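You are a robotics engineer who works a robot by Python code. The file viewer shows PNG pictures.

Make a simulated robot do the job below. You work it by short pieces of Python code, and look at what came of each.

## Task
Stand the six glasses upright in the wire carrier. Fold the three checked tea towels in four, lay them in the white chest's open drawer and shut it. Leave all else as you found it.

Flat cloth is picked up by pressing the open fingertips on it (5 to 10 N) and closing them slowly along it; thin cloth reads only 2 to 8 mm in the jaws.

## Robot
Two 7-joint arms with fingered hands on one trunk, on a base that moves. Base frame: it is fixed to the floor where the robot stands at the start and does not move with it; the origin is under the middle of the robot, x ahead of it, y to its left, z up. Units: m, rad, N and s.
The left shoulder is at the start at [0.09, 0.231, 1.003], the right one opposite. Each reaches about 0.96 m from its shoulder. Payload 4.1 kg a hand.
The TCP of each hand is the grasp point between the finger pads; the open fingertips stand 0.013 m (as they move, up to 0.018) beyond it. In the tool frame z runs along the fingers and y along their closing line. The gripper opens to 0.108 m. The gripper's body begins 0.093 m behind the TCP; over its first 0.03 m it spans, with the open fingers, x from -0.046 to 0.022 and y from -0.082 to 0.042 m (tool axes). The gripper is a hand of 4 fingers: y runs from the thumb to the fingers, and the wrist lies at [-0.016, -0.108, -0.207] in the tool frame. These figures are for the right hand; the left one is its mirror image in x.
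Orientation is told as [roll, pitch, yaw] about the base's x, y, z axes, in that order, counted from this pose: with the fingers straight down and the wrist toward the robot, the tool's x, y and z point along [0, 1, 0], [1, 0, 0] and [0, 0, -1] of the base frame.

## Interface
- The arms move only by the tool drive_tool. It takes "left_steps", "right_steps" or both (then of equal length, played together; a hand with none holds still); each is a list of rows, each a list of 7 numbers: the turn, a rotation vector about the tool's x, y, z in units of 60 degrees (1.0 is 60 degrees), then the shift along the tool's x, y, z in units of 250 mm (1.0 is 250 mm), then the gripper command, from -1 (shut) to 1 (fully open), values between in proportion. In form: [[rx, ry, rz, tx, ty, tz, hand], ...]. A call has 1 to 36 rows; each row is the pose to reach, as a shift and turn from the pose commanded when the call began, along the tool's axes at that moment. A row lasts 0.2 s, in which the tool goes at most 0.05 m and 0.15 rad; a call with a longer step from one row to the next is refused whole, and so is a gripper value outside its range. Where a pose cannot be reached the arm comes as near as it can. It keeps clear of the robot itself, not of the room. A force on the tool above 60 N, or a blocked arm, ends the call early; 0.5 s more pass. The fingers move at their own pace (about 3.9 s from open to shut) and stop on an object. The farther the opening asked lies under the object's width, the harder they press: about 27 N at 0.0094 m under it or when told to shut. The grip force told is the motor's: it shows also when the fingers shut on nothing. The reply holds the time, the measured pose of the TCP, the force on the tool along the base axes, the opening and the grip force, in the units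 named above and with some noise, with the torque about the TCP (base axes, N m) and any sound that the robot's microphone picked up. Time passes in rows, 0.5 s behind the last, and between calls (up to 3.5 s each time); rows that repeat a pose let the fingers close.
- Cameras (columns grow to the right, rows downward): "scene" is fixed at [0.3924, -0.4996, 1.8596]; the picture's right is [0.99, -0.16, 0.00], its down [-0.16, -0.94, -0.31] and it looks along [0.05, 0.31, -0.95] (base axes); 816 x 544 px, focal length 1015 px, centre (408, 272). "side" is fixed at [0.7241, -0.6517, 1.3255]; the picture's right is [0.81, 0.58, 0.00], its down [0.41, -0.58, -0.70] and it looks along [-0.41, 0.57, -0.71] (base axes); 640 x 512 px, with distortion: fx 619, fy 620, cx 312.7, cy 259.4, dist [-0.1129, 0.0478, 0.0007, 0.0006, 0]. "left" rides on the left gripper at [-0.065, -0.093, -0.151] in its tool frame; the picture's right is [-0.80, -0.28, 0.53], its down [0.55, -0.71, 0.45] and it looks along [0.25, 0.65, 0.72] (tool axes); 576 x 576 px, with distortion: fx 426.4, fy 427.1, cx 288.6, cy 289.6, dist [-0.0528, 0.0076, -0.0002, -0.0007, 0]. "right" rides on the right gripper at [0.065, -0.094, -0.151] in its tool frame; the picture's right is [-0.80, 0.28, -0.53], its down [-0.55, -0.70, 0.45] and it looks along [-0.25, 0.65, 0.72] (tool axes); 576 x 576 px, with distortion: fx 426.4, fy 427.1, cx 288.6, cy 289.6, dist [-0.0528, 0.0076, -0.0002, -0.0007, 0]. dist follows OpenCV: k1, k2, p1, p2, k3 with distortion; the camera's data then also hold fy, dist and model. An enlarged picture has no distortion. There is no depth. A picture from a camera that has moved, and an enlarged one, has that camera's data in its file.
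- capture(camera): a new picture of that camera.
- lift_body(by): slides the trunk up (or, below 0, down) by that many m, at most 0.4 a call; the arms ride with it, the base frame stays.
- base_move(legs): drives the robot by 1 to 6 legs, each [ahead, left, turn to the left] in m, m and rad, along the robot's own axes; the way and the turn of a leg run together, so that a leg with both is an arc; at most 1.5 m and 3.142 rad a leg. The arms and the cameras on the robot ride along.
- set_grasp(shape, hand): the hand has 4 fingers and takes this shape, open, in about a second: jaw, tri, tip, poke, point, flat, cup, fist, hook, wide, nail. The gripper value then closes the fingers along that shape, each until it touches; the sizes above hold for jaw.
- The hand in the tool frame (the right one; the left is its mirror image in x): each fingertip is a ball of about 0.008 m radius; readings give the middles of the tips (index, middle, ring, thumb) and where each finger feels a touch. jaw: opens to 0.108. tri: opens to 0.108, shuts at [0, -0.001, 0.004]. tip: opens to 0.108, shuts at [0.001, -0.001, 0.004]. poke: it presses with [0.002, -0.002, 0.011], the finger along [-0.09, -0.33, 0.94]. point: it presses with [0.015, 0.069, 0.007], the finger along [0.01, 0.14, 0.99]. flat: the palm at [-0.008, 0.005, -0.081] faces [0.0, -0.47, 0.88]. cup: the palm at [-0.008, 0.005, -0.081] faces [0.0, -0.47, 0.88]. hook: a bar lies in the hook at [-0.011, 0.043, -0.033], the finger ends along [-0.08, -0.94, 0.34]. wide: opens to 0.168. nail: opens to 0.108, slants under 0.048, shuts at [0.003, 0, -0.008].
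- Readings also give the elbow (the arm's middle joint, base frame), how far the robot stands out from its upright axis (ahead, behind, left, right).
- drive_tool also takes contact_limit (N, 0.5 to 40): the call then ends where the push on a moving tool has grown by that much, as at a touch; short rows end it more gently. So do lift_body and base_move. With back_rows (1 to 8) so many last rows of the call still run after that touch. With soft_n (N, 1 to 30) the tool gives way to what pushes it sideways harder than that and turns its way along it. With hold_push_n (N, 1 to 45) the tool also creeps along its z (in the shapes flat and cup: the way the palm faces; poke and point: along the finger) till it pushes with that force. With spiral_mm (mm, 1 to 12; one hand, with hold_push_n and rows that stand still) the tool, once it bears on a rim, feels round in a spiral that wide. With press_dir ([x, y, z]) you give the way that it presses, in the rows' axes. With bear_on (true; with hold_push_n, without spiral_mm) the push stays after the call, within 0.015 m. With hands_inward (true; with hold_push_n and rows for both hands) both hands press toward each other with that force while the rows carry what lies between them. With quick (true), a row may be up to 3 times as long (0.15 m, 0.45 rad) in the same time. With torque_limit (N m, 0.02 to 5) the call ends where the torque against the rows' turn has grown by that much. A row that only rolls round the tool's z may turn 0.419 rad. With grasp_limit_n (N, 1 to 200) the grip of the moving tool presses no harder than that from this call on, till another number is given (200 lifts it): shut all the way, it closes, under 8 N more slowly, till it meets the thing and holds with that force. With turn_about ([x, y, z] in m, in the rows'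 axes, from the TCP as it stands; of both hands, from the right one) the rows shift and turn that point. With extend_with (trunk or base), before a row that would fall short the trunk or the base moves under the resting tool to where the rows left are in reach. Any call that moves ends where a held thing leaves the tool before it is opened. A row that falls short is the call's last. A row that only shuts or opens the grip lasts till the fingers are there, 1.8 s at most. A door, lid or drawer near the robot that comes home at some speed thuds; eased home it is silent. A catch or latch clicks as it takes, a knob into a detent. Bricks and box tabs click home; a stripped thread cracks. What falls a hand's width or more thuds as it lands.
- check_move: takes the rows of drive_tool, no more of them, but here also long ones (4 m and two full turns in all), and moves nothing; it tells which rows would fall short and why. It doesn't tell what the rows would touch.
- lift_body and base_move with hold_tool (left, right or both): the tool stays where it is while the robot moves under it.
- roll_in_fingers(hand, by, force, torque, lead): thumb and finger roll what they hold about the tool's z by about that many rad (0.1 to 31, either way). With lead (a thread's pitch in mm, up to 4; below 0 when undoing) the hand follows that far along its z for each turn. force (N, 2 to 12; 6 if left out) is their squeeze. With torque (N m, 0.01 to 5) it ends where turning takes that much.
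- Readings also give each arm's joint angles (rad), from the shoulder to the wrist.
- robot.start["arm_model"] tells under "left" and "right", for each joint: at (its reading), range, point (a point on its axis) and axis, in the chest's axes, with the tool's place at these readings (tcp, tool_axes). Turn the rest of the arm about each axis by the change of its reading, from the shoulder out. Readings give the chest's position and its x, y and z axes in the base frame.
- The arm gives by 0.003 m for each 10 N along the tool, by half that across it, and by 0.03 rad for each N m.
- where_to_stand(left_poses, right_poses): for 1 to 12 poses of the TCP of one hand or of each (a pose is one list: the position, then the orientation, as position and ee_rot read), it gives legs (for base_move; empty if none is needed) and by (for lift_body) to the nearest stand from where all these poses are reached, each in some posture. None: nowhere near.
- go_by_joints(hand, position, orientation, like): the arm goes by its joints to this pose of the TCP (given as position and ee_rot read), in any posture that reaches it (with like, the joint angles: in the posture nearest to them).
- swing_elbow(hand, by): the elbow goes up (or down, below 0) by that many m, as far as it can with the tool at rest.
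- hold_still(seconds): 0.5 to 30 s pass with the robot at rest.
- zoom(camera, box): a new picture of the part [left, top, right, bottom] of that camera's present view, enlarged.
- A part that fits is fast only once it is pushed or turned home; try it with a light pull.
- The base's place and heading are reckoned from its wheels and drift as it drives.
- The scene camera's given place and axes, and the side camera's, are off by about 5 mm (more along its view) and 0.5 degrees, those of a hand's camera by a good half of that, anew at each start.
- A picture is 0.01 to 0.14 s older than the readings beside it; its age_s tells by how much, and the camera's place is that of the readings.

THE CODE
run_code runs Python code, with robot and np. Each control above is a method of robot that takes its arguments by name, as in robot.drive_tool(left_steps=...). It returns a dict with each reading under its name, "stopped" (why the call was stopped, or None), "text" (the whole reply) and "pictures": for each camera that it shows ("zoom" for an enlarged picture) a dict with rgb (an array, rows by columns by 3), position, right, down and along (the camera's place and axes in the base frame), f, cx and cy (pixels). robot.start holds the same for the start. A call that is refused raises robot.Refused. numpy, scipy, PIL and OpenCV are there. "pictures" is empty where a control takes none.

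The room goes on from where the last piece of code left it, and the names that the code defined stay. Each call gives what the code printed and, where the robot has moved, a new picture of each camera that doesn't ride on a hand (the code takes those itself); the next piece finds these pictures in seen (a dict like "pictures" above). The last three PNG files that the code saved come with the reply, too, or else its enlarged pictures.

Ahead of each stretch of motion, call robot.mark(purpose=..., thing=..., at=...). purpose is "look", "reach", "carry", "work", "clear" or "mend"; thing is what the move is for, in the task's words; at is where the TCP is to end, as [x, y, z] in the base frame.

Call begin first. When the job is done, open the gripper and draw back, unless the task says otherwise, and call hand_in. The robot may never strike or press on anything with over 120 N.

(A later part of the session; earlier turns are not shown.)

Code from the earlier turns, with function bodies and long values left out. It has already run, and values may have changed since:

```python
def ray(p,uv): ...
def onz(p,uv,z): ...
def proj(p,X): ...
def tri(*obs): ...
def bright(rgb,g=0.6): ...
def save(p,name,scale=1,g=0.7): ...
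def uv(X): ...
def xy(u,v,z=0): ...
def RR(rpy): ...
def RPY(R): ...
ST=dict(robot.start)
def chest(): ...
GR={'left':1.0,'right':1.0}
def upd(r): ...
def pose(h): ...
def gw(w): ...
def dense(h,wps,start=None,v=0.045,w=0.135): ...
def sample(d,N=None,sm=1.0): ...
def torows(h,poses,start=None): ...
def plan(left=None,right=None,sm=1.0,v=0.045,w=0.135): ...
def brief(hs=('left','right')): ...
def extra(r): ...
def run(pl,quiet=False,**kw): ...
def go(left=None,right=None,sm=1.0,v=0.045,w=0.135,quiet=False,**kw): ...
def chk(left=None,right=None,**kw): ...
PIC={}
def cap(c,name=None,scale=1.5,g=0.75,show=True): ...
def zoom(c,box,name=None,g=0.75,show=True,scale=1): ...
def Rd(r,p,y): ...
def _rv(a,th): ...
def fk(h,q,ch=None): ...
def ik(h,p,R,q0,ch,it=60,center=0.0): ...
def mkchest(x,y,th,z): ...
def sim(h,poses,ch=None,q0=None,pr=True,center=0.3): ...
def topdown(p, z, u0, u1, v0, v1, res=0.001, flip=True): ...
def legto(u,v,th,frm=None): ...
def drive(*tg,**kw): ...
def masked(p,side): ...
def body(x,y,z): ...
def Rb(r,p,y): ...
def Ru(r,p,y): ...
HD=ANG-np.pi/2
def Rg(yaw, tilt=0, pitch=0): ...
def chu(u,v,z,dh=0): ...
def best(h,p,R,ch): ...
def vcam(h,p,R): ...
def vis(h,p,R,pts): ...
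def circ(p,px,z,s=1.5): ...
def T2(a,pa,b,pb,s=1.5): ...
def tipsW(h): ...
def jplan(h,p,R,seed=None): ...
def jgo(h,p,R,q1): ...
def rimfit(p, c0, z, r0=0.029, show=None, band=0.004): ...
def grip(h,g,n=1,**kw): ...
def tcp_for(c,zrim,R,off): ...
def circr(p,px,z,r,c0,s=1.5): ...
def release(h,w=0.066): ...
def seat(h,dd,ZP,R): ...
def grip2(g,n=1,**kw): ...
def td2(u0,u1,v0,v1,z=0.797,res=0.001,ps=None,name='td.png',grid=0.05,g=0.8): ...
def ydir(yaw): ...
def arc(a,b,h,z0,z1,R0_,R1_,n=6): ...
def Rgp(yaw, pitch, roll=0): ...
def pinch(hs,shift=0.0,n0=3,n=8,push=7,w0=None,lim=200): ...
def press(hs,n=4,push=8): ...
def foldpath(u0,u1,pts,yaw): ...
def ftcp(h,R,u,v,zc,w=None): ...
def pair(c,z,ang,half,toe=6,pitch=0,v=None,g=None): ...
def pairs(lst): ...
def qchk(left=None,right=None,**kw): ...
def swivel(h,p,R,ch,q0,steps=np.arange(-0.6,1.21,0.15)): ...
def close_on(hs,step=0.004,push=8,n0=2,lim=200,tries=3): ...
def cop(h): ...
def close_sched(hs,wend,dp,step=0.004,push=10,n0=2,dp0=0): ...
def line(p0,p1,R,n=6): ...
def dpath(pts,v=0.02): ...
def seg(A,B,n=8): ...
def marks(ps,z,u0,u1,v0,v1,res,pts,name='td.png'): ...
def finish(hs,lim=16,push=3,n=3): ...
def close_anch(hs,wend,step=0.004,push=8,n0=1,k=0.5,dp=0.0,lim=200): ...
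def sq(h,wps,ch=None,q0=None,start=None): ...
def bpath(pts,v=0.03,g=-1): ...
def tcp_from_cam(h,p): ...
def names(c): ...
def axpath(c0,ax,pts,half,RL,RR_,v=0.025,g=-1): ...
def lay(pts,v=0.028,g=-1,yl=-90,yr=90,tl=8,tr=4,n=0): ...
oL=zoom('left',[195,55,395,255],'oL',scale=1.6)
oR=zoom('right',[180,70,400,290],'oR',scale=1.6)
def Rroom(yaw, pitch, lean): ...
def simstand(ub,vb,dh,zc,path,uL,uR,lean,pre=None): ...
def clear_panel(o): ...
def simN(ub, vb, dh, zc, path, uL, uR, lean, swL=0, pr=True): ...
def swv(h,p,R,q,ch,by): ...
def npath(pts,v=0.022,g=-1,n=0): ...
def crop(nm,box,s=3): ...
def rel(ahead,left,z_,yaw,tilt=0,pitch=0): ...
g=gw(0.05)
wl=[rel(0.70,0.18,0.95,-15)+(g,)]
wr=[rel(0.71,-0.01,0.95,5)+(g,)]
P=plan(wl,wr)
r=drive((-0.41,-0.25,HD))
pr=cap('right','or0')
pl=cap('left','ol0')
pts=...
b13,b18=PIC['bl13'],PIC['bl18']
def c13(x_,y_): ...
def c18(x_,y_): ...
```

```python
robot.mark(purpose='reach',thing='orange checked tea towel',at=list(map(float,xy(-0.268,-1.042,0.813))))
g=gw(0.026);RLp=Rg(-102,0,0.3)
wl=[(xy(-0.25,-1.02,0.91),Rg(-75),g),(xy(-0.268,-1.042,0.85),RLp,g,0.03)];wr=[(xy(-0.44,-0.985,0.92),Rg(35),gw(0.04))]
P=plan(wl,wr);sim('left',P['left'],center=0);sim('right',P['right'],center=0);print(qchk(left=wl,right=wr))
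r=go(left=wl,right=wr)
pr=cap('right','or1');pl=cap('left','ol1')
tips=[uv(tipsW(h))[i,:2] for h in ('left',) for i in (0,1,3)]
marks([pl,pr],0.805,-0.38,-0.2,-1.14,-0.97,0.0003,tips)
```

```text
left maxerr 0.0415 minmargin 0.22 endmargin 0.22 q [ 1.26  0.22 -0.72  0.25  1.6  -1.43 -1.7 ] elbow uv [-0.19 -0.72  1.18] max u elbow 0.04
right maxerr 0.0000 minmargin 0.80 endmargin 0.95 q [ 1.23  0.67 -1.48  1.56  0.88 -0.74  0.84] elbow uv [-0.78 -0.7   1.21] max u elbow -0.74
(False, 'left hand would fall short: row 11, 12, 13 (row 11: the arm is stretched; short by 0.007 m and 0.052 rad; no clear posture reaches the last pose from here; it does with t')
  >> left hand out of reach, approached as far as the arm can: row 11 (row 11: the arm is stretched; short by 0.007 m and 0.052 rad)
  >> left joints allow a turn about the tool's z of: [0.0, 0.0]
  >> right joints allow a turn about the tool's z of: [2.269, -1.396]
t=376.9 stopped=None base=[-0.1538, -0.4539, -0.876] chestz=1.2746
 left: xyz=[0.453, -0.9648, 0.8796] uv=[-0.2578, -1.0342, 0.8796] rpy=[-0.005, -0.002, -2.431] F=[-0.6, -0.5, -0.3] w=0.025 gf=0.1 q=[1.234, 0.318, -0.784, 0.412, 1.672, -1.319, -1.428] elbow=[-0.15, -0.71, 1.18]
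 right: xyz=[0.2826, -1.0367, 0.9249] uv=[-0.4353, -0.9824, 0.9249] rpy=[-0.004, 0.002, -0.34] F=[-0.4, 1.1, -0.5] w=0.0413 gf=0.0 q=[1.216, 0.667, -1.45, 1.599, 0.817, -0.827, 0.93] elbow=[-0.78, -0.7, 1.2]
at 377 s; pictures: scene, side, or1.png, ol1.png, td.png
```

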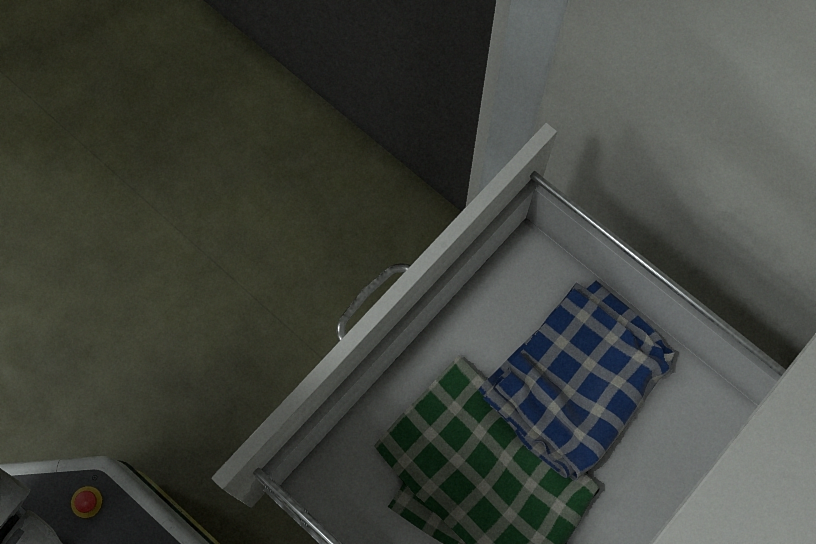

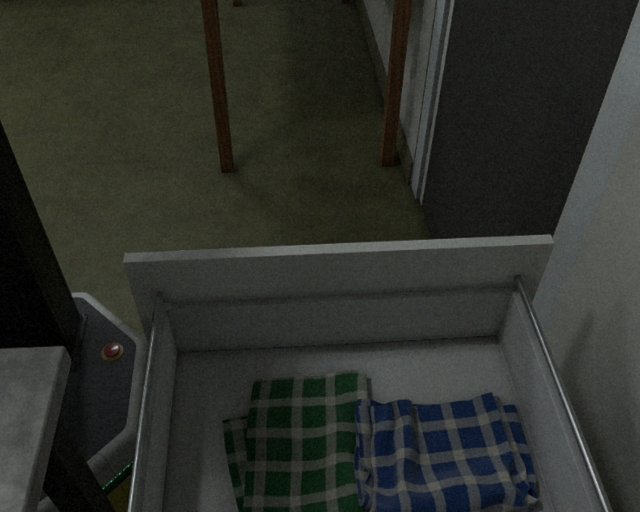

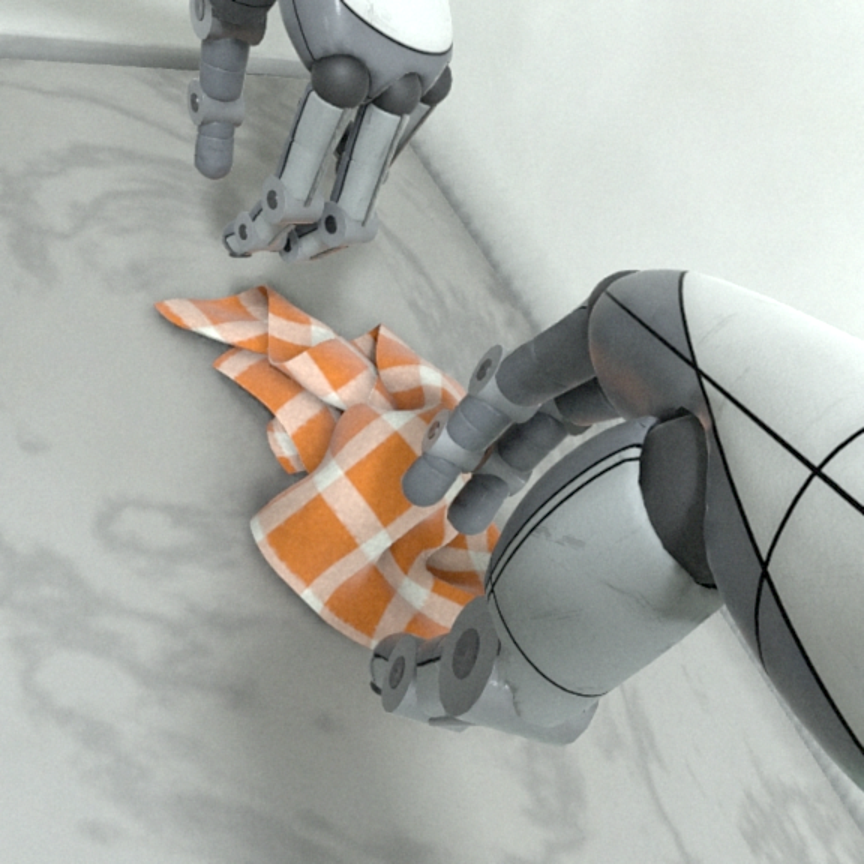

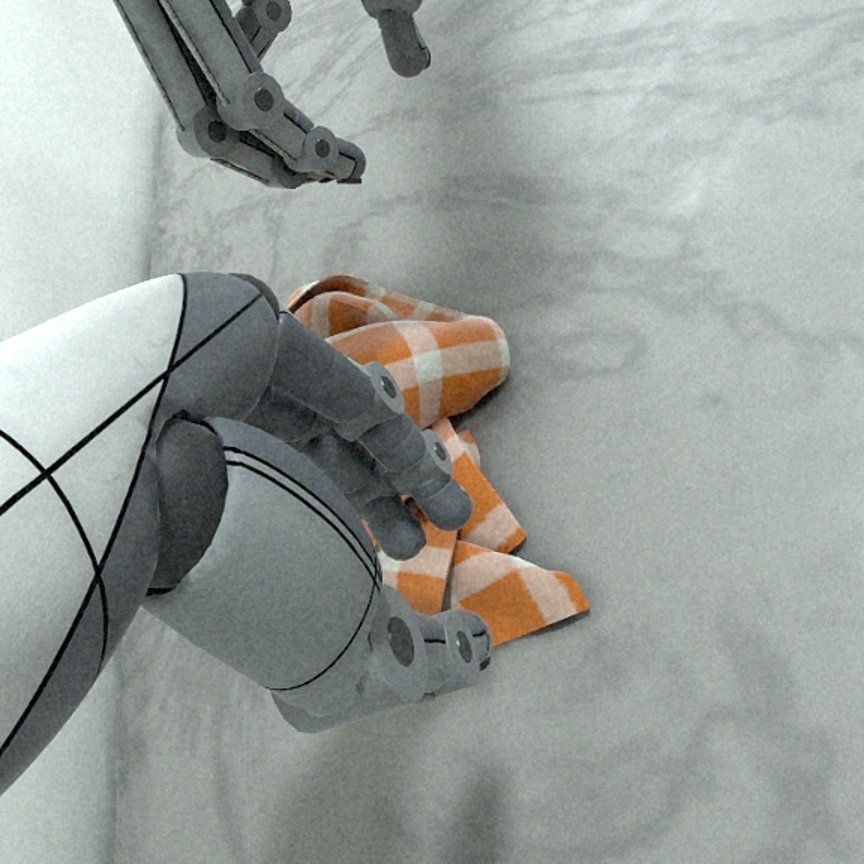

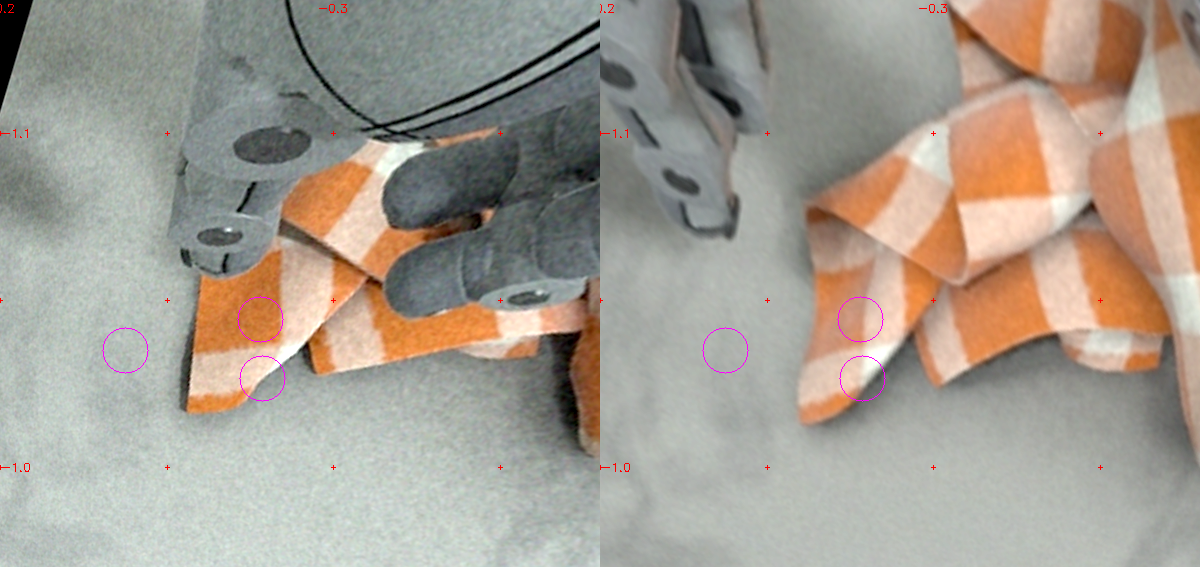

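```python
r=upd(robot.base_move(legs=[[0.08,0,0]],hold_tool='both'));extra(r);brief()
def safe_go(left=None,right=None,**kw):
    ok,t_=qchk(left=left,right=right)
    if not ok: print('NOT RUN',t_);return None
    return go(left=left,right=right,**kw)
g=gw(0.024);RLp=Rg(-98,0,0.3)
r=safe_go(left=[(xy(-0.266,-1.039,0.845),RLp,g,0.03)],quiet=True)
pl=cap('left','ol2');pr=cap('right','or2')
tips=[uv(tipsW(h))[i,:2] for h in ('left',) for i in (0,1,3)]
marks([pl,pr],0.805,-0.38,-0.2,-1.14,-0.97,0.0003,tips)
```

```text
t=379.3 stopped=None base=[-0.1033, -0.5141, -0.876] chestz=1.2741
 left: xyz=[0.4508, -0.9613, 0.8806] uv=[-0.2573, -1.0301, 0.8806] rpy=[0.0, -0.003, -2.43] F=[-0.3, -0.2, -0.8] w=0.025 gf=0.0 q=[0.946, 0.649, -0.866, 1.316, 1.618, -1.187, -0.944] elbow=[-0.0, -0.73, 1.12]
 right: xyz=[0.2819, -1.0362, 0.9242] uv=[-0.4355, -0.9816, 0.9242] rpy=[-0.003, 0.0, -0.342] F=[0.4, -0.8, 0.0] w=0.0413 gf=0.0 q=[1.148, 0.756, -1.459, 1.885, 0.639, -0.953, 1.121] elbow=[-0.81, -0.76, 1.19]
  >> left joints allow a turn about the tool's z of: [0.349, -2.793]
at 380 s; pictures: scene, side, ol2.png, or2.png, td.png
```

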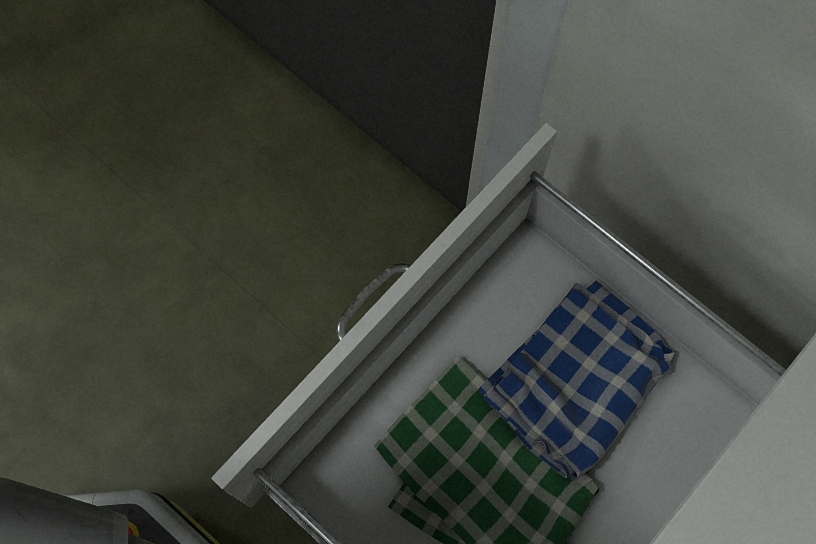

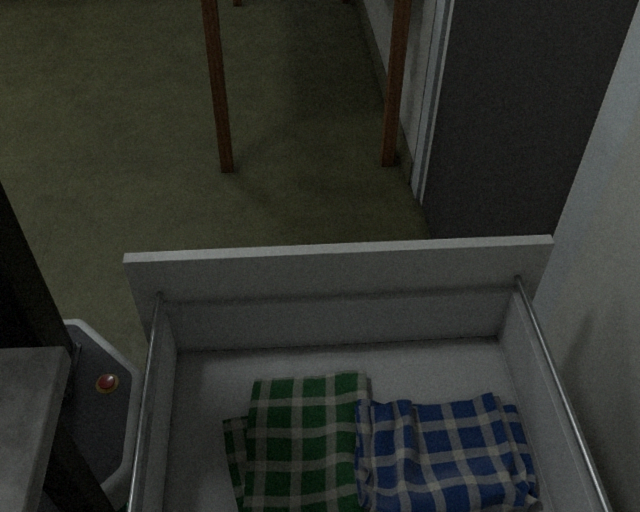

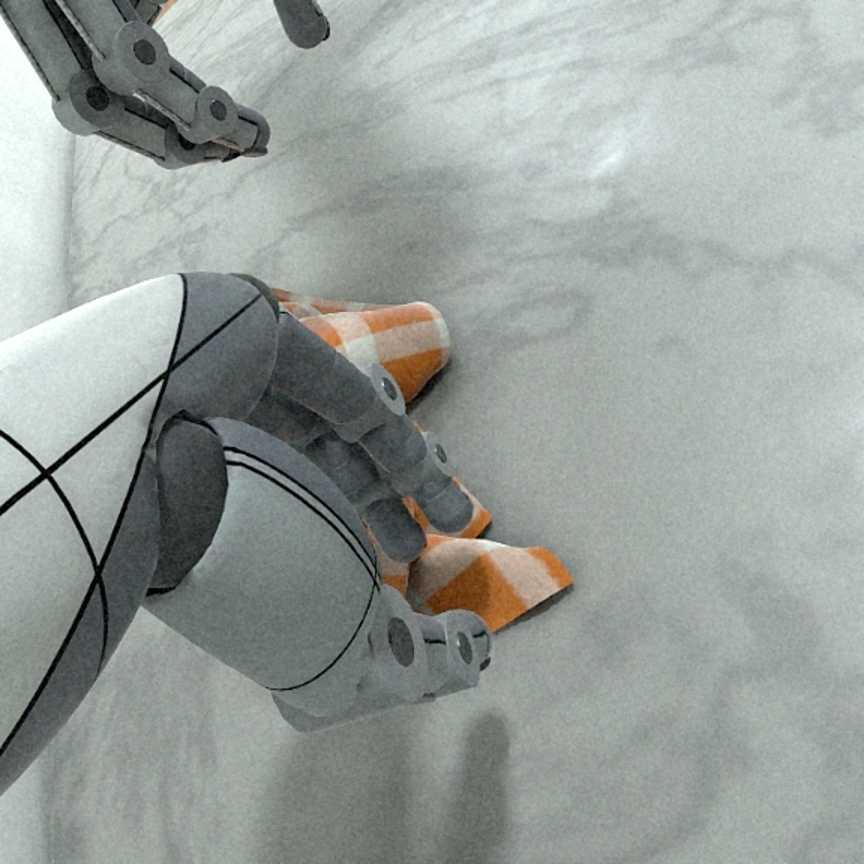

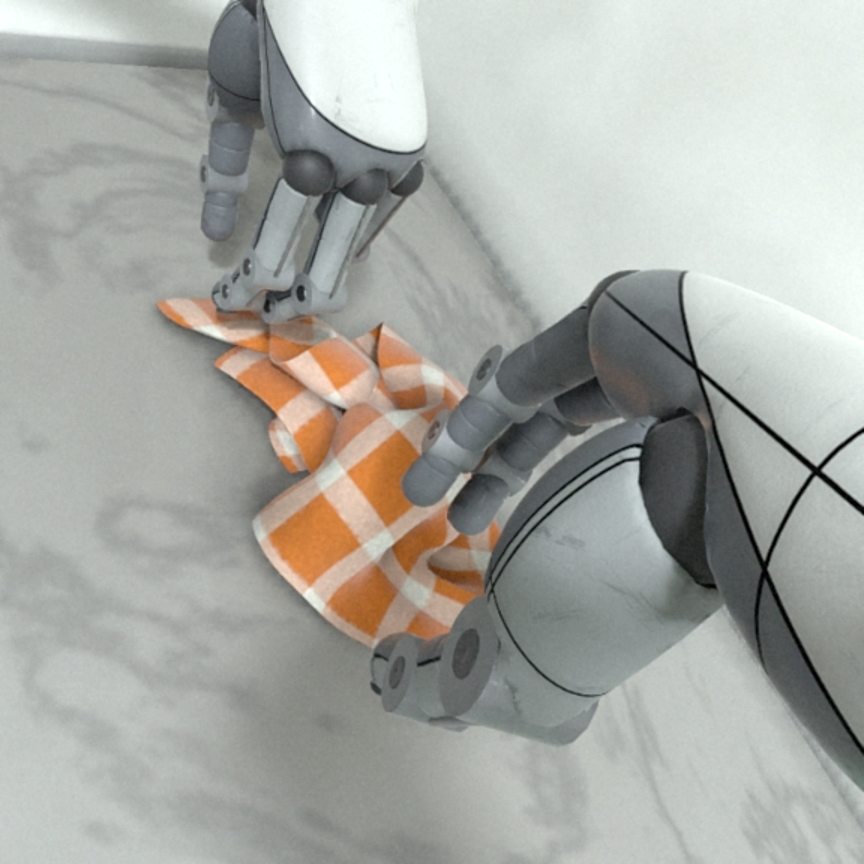

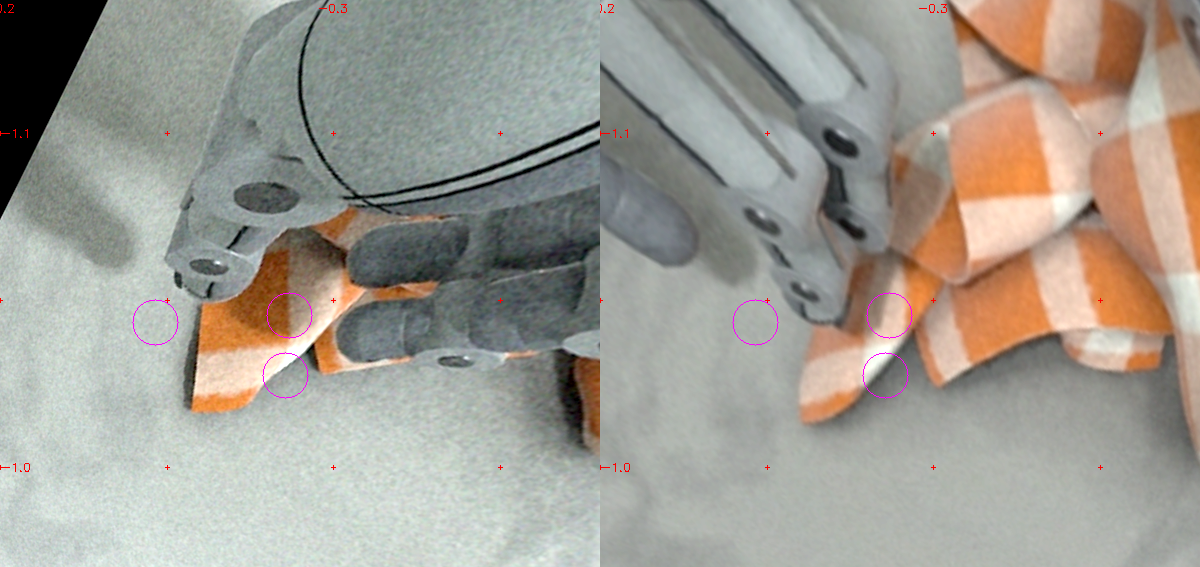

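```python
r=go(left=[(xy(-0.268,-1.039,0.826),RLp,g,0.02),(xy(-0.268,-1.039,0.8135),RLp,g,0.012)],quiet=True)
press(('left',),n=3,push=6);print(cop('left'))
r=close_anch(('left',),0.012,push=6,k=0.15,step=0.003)
z=zoom('left',[230,290,410,470],'zl',scale=1.3);z=zoom('right',[80,140,260,320],'zr',scale=1.3)
```

```text
>> left joints allow a turn about the tool's z of: [0.175, -2.793]
  >> left_mean force: [0.59, 0.63, 4.68]
  >> right_mean force: [1.29, 0.56, 1.63]
  >> left joints allow a turn about the tool's z of: [0.175, -2.793]
t=382.5 stopped=None base=[-0.1033, -0.514, -0.876] chestz=1.2742
 left: xyz=[0.4477, -0.9756, 0.8138] uv=[-0.2687, -1.0392, 0.8138] rpy=[0.005, -0.014, -2.597] F=[0.7, 1.1, 5.6] w=0.0254 gf=0.1 q=[0.976, 0.476, -0.867, 0.963, 1.662, -1.253, -1.316] elbow=[-0.07, -0.75, 1.11]
[[-0.286, -1.0279, 0.81], [-0.2884, -1.0454, 0.8091], [-0.2644, -1.0672, 0.873], [-0.2489, -1.0431, 0.8105]]
(array([-0.029,  0.058]), np.float64(5.6))
  >> left joints allow a turn about the tool's z of: [0.175, -2.793]
  >> stopped in row 6 (left hand): the held thing left the tool; the commanded pose is now the measured one
t=385.1 stopped=stopped in row 6 (left hand): the held thing left the tool; the commanded pose is now the measured one base=[-0.1033, -0.514, -0.876] chestz=1.2741
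 left: xyz=[0.4502, -0.9747, 0.8139] uv=[-0.2662, -1.0401, 0.8139] rpy=[0.005, -0.011, -2.597] F=[-0.4, 1.0, 3.2] w=0.0106 gf=0.1 q=[0.976, 0.476, -0.866, 0.962, 1.658, -1.255, -1.318] elbow=[-0.06, -0.75, 1.11]
left (array([0.005, 0.01 ]), np.float64(3.2)) [[-0.0102, 0.0169, 0.0051], [0.0102, 0.0121, 0.0036], [0.0268, -0.0085, -0.06], [-0.0006, -0.0123, 0.0032]]
at 386 s; pictures: scene, side, zl.png, zr.png
```

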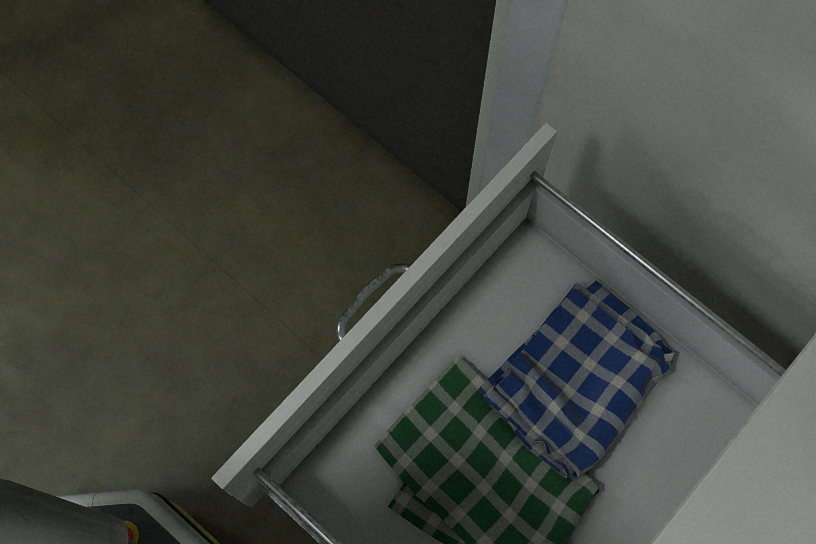

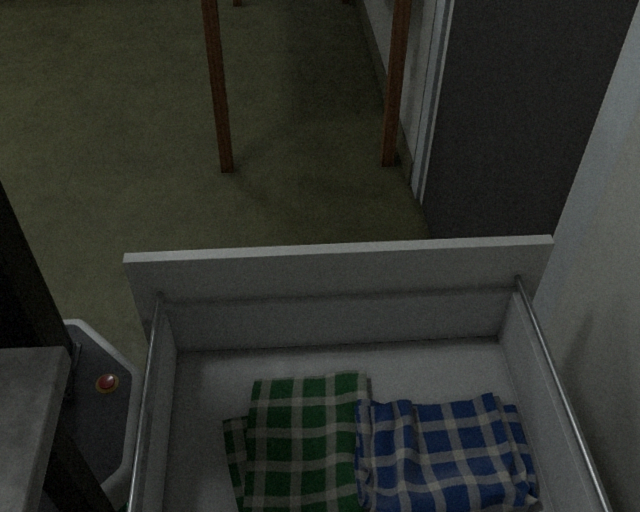

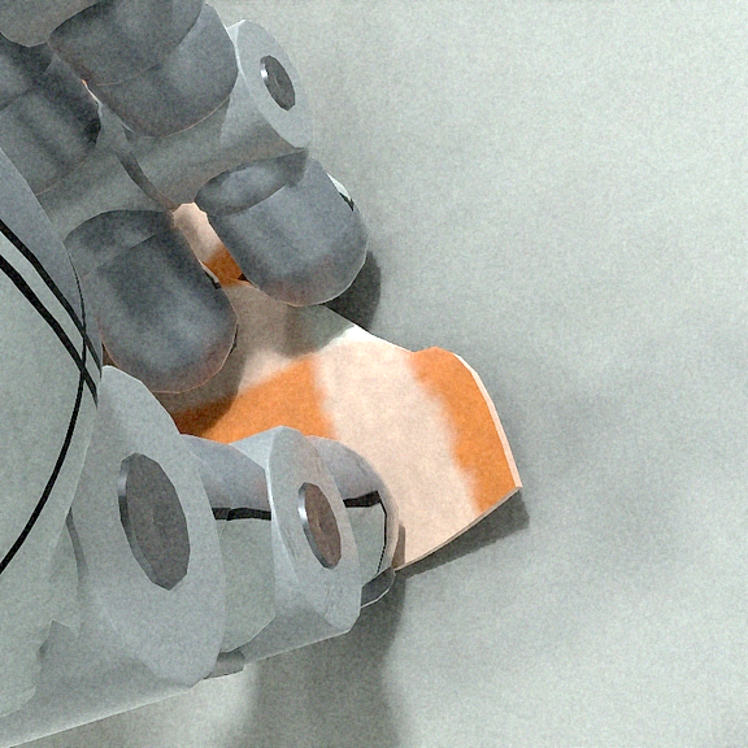

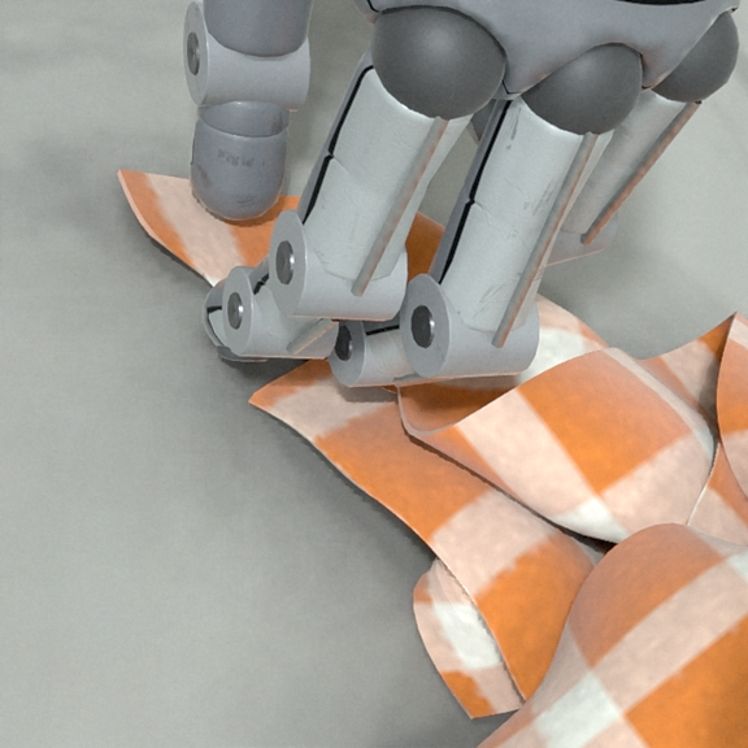

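```python
robot.mark(purpose='mend',thing='orange checked tea towel',at=list(map(float,xy(-0.235,-0.97,0.813))))
GR['left']=gw(0.0106)
p,R=pose('left');tg=xy(-0.232,-0.972,p[2])
ps=[(p+(tg-p)*t_,R,GR['left']) for t_ in [0,0.1,0.25,0.42,0.6,0.78,0.92,1]]
r=upd(robot.drive_tool(left_steps=torows('left',ps),hold_push_n=6));extra(r);brief(('left',))
pl=cap('left','ol3');pr=cap('right','or3')
td2(-0.42,-0.15,-1.14,-0.9,z=0.805,res=0.0004,ps=[pl,pr])
```

```text
>> left_touch: [-, -, -, [-0.005, -0.0146, 0.0129]]
  >> left joints allow a turn about the tool's z of: [2.269, -3.316]
t=387.9 stopped=None base=[-0.1033, -0.514, -0.876] chestz=1.2741
 left: xyz=[0.4331, -0.9013, 0.8133] uv=[-0.2331, -0.9724, 0.8133] rpy=[0.011, -0.011, -2.597] F=[0.1, -2.8, 5.1] w=0.0062 gf=0.8 q=[0.799, 0.675, -0.855, 1.386, 1.614, -1.206, -1.147] elbow=[0.02, -0.69, 1.09]
at 388 s; pictures: scene, side, ol3.png, or3.png, td.png
```

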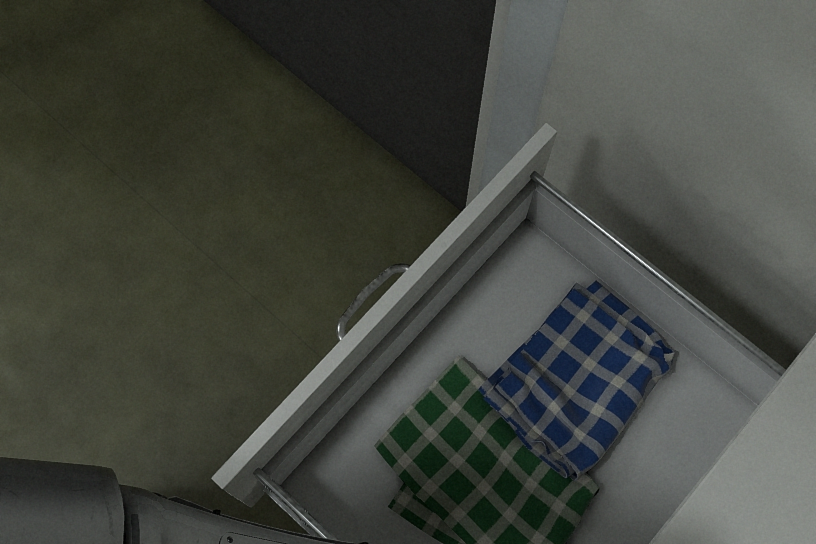

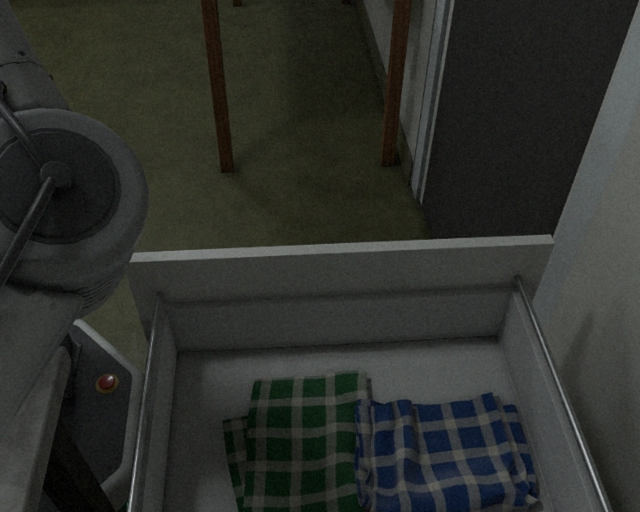

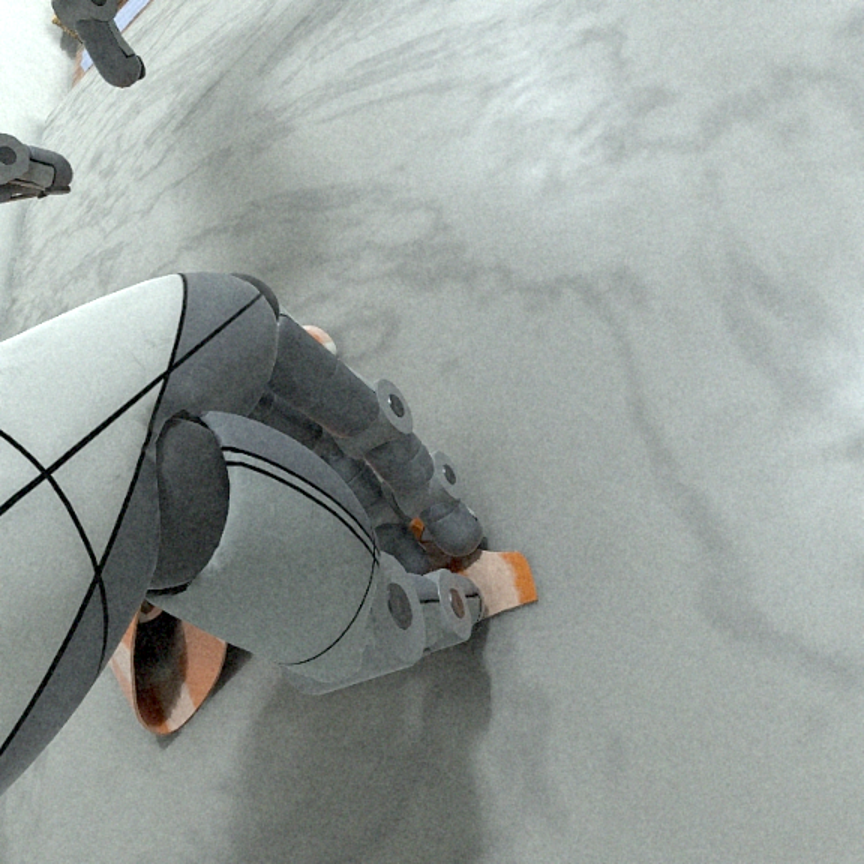

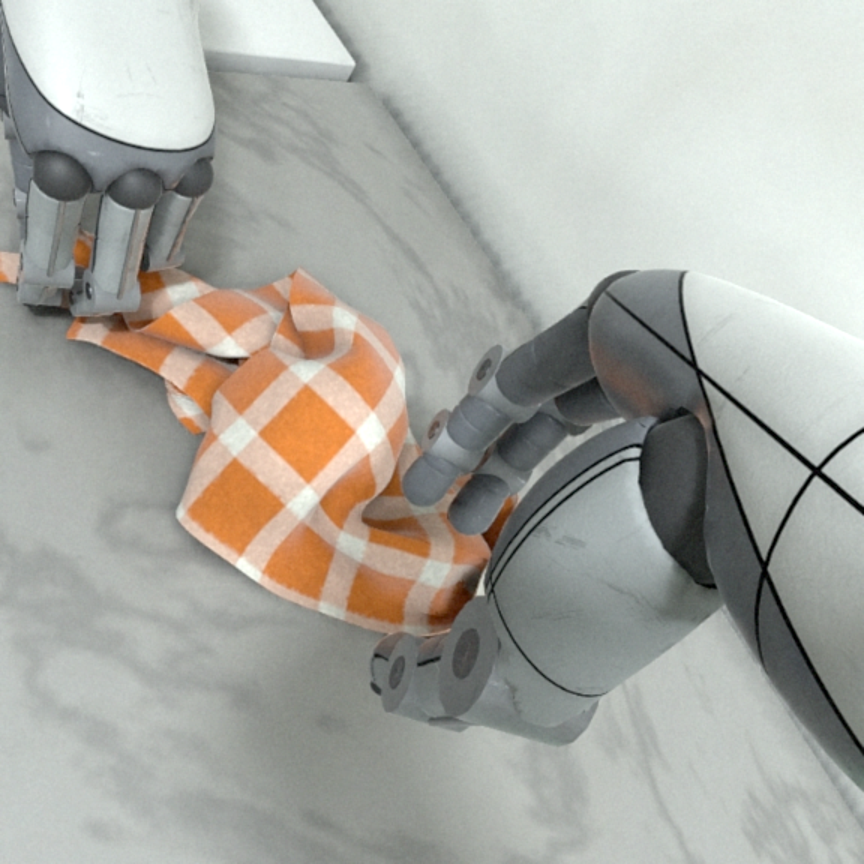

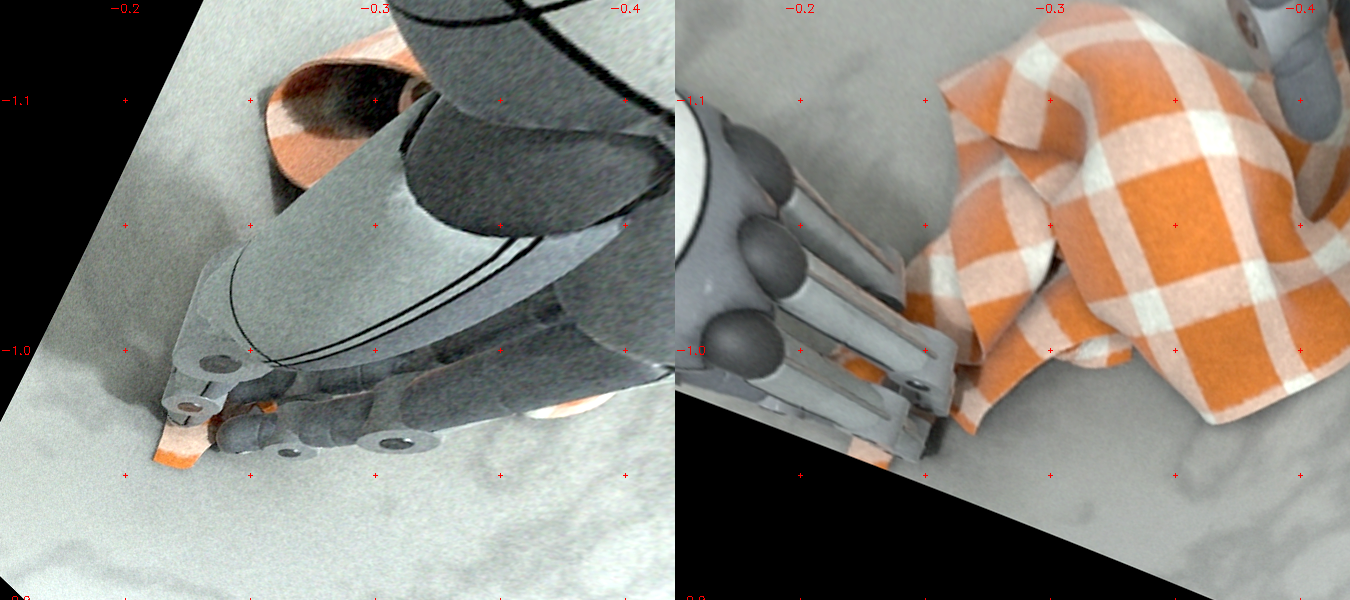

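```python
RRp=Rg(35,0,-2)
r=safe_go(right=[(xy(-0.40,-1.02,0.875),RRp,gw(0.03),0.035),(xy(-0.385,-1.035,0.845),RRp,gw(0.03),0.025),(xy(-0.385,-1.035,0.825),RRp,gw(0.03),0.012)],quiet=True)
press(('right',),n=3,push=4)
pr=cap('right','or4')
p,R=pose('left');tg=xy(-0.175,-0.90,p[2])
ps=[(p+(tg-p)*t_,R,GR['left']) for t_ in [0,0.08,0.2,0.35,0.5,0.65,0.8,0.93,1]]
r=upd(robot.drive_tool(left_steps=torows('left',ps),hold_push_n=6));extra(r);brief()
pl=cap('left','ol5');pr=cap('right','or5')
```

```text
>> left_touch: [-, -, -, [-0.005, -0.0138, 0.013]]
  >> right joints allow a turn about the tool's z of: [1.92, -0.349]
  >> left_mean force: [-0.13, -2.72, 5.41]
  >> left_touch: [-, -, -, [-0.0044, -0.0143, 0.0132]]
  >> right_mean force: [-0.92, 0.28, 2.2]
  >> right joints allow a turn about the tool's z of: [1.92, -0.349]
t=390.9 stopped=None base=[-0.1033, -0.514, -0.876] chestz=1.2742
 right: xyz=[0.3554, -1.0455, 0.824] uv=[-0.3844, -1.0352, 0.824] rpy=[0.0, 0.035, -0.278] F=[-1.5, -1.1, 1.5] w=0.029 gf=0.1 q=[1.124, 0.487, -1.531, 1.422, 0.714, -0.733, 0.939] elbow=[-0.72, -0.77, 1.14]
[[-0.3652, -1.0473, 0.8199], [-0.3794, -1.0587, 0.8186], [-0.41, -1.046, 0.8846], [-0.3991, -1.0163, 0.8217]]
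  >> left_touch: [-, -, -, [-0.0052, -0.0136, 0.0134]]
  >> left joints allow a turn about the tool's z of: [2.618, -3.316]
t=394.3 stopped=None base=[-0.1033, -0.514, -0.876] chestz=1.2742
 left: xyz=[0.4327, -0.8085, 0.8133] uv=[-0.1748, -0.9002, 0.8133] rpy=[0.011, -0.012, -2.597] F=[-0.3, -2.6, 6.6] w=0.0062 gf=0.3 q=[0.63, 0.869, -0.81, 1.669, 1.62, -1.175, -1.108] elbow=[0.09, -0.63, 1.09]
 right: xyz=[0.3556, -1.0453, 0.8238] uv=[-0.3841, -1.0352, 0.8238] rpy=[-0.002, 0.035, -0.278] F=[-1.0, -0.6, 0.9] w=0.0281 gf=0.1 q=[1.124, 0.487, -1.531, 1.421, 0.716, -0.733, 0.937] elbow=[-0.72, -0.77, 1.14]
at 394 s; pictures: scene, side, or4.png, ol5.png, or5.png
```

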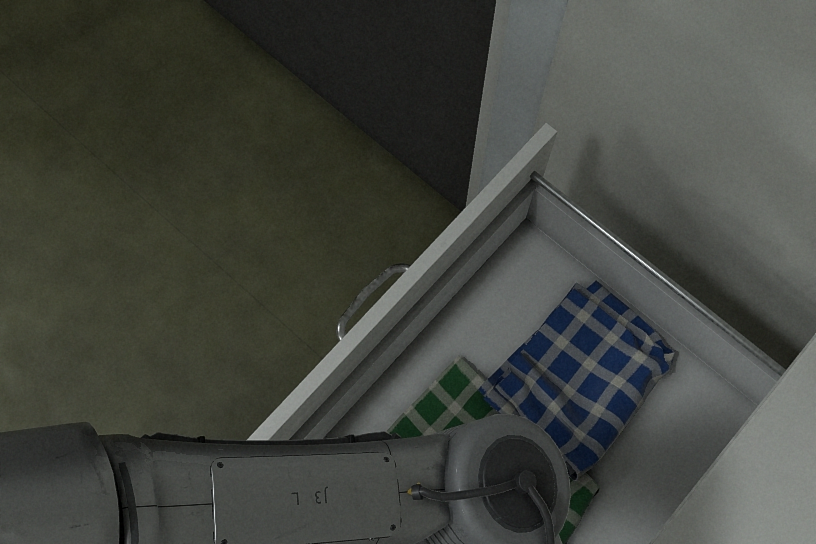

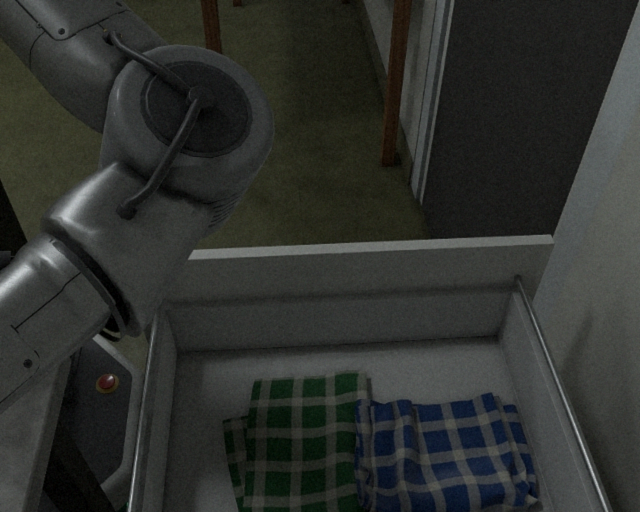

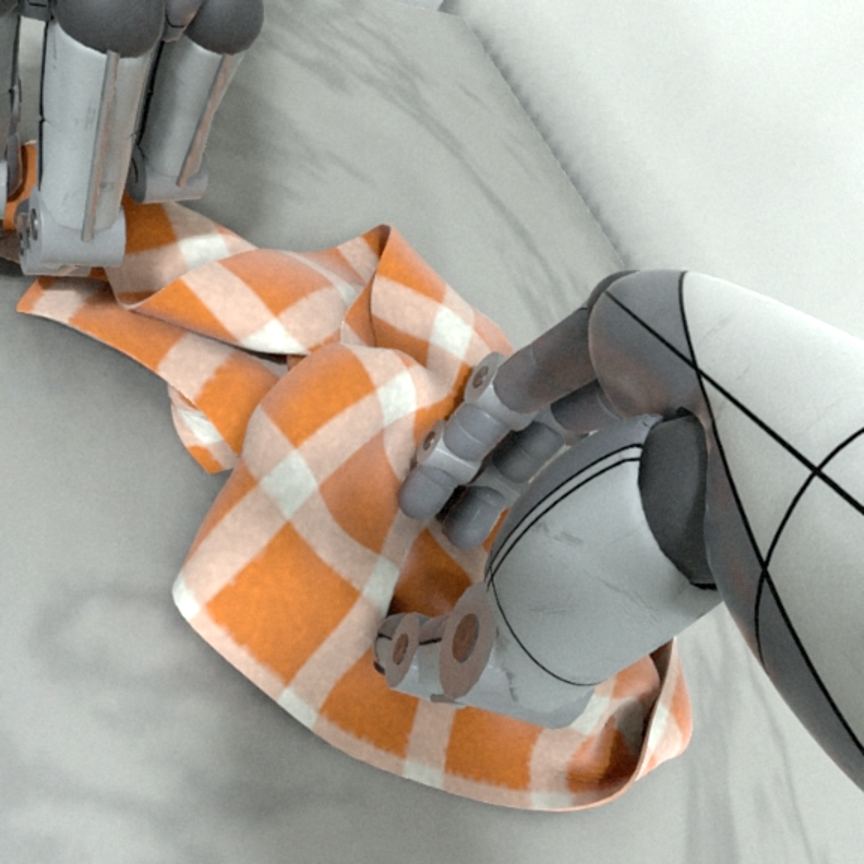

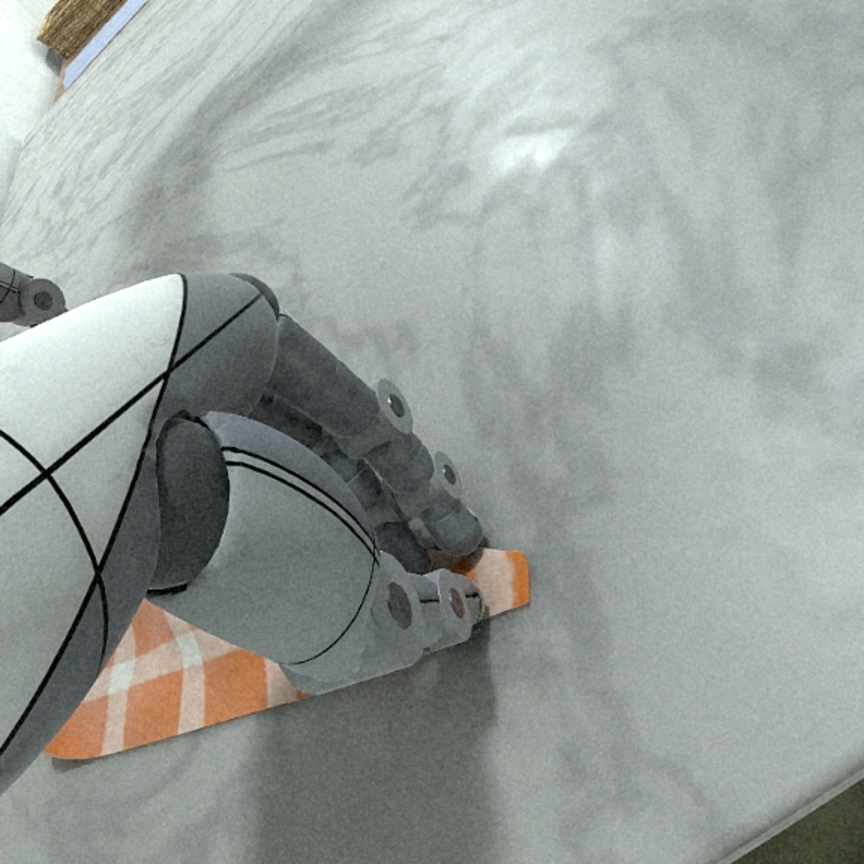

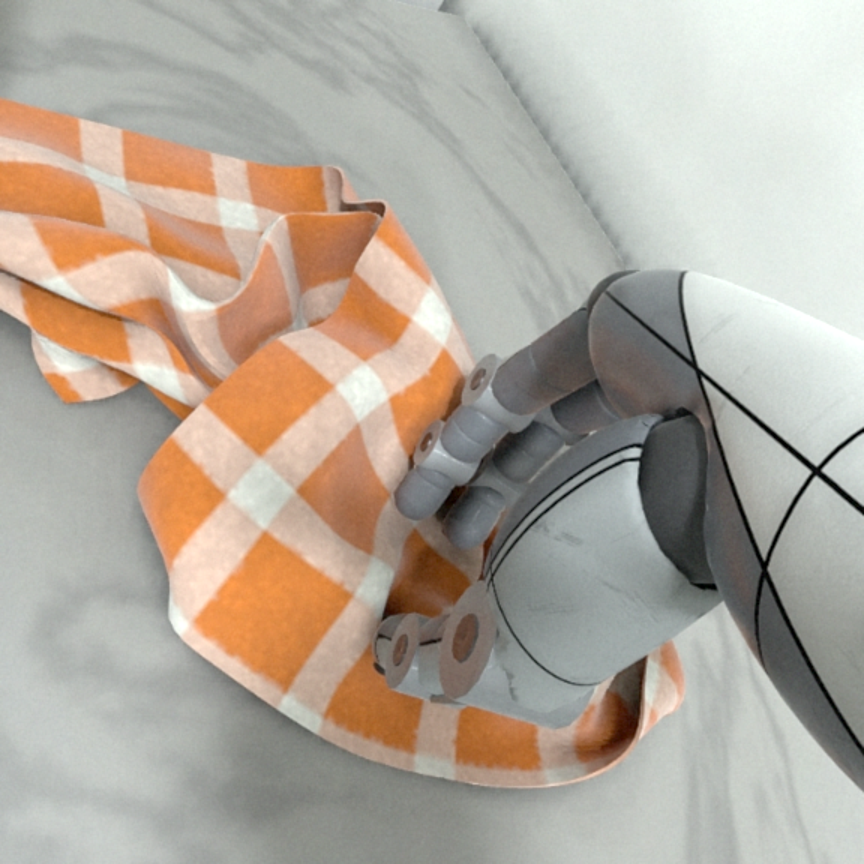

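```python
robot.mark(purpose='reach',thing='orange checked tea towel',at=list(map(float,xy(-0.185,-0.92,0.813))))
g=gw(0.05)
r=safe_go(left=[(xy(-0.175,-0.90,0.83),RLp,None,0.015),(xy(-0.17,-0.895,0.88),Rg(-25),g)],right=[(xy(-0.384,-1.035,0.86),RRp,None,0.02),(xy(-0.36,-0.93,0.90),Rg(45),gw(0.045))])
pl=cap('left','ol6');pr=cap('right','or6')
td2(-0.42,-0.12,-1.14,-0.84,z=0.805,res=0.00045,ps=[pl,pr])
```

```text
>> left joints allow a turn about the tool's z of: [3.84, -1.745]
  >> right joints allow a turn about the tool's z of: [2.269, -0.524]
t=397.4 stopped=None base=[-0.1033, -0.514, -0.876] chestz=1.2741
 left: xyz=[0.4341, -0.7999, 0.8769] uv=[-0.1683, -0.8944, 0.8769] rpy=[-0.007, 0.003, -1.326] F=[-0.4, 0.1, -1.0] w=0.0482 gf=0.0 q=[0.318, 0.838, -0.637, 2.133, 0.567, -1.176, 0.525] elbow=[0.1, -0.54, 1.03]
 right: xyz=[0.3075, -0.9489, 0.8995] uv=[-0.3606, -0.93, 0.8995] rpy=[0.002, -0.003, -0.099] F=[-0.8, 0.6, 0.1] w=0.0439 gf=0.0 q=[1.141, 0.634, -1.506, 1.888, 0.613, -0.894, 1.014] elbow=[-0.77, -0.77, 1.17]
at 397 s; pictures: scene, side, ol6.png, or6.png, td.png
```

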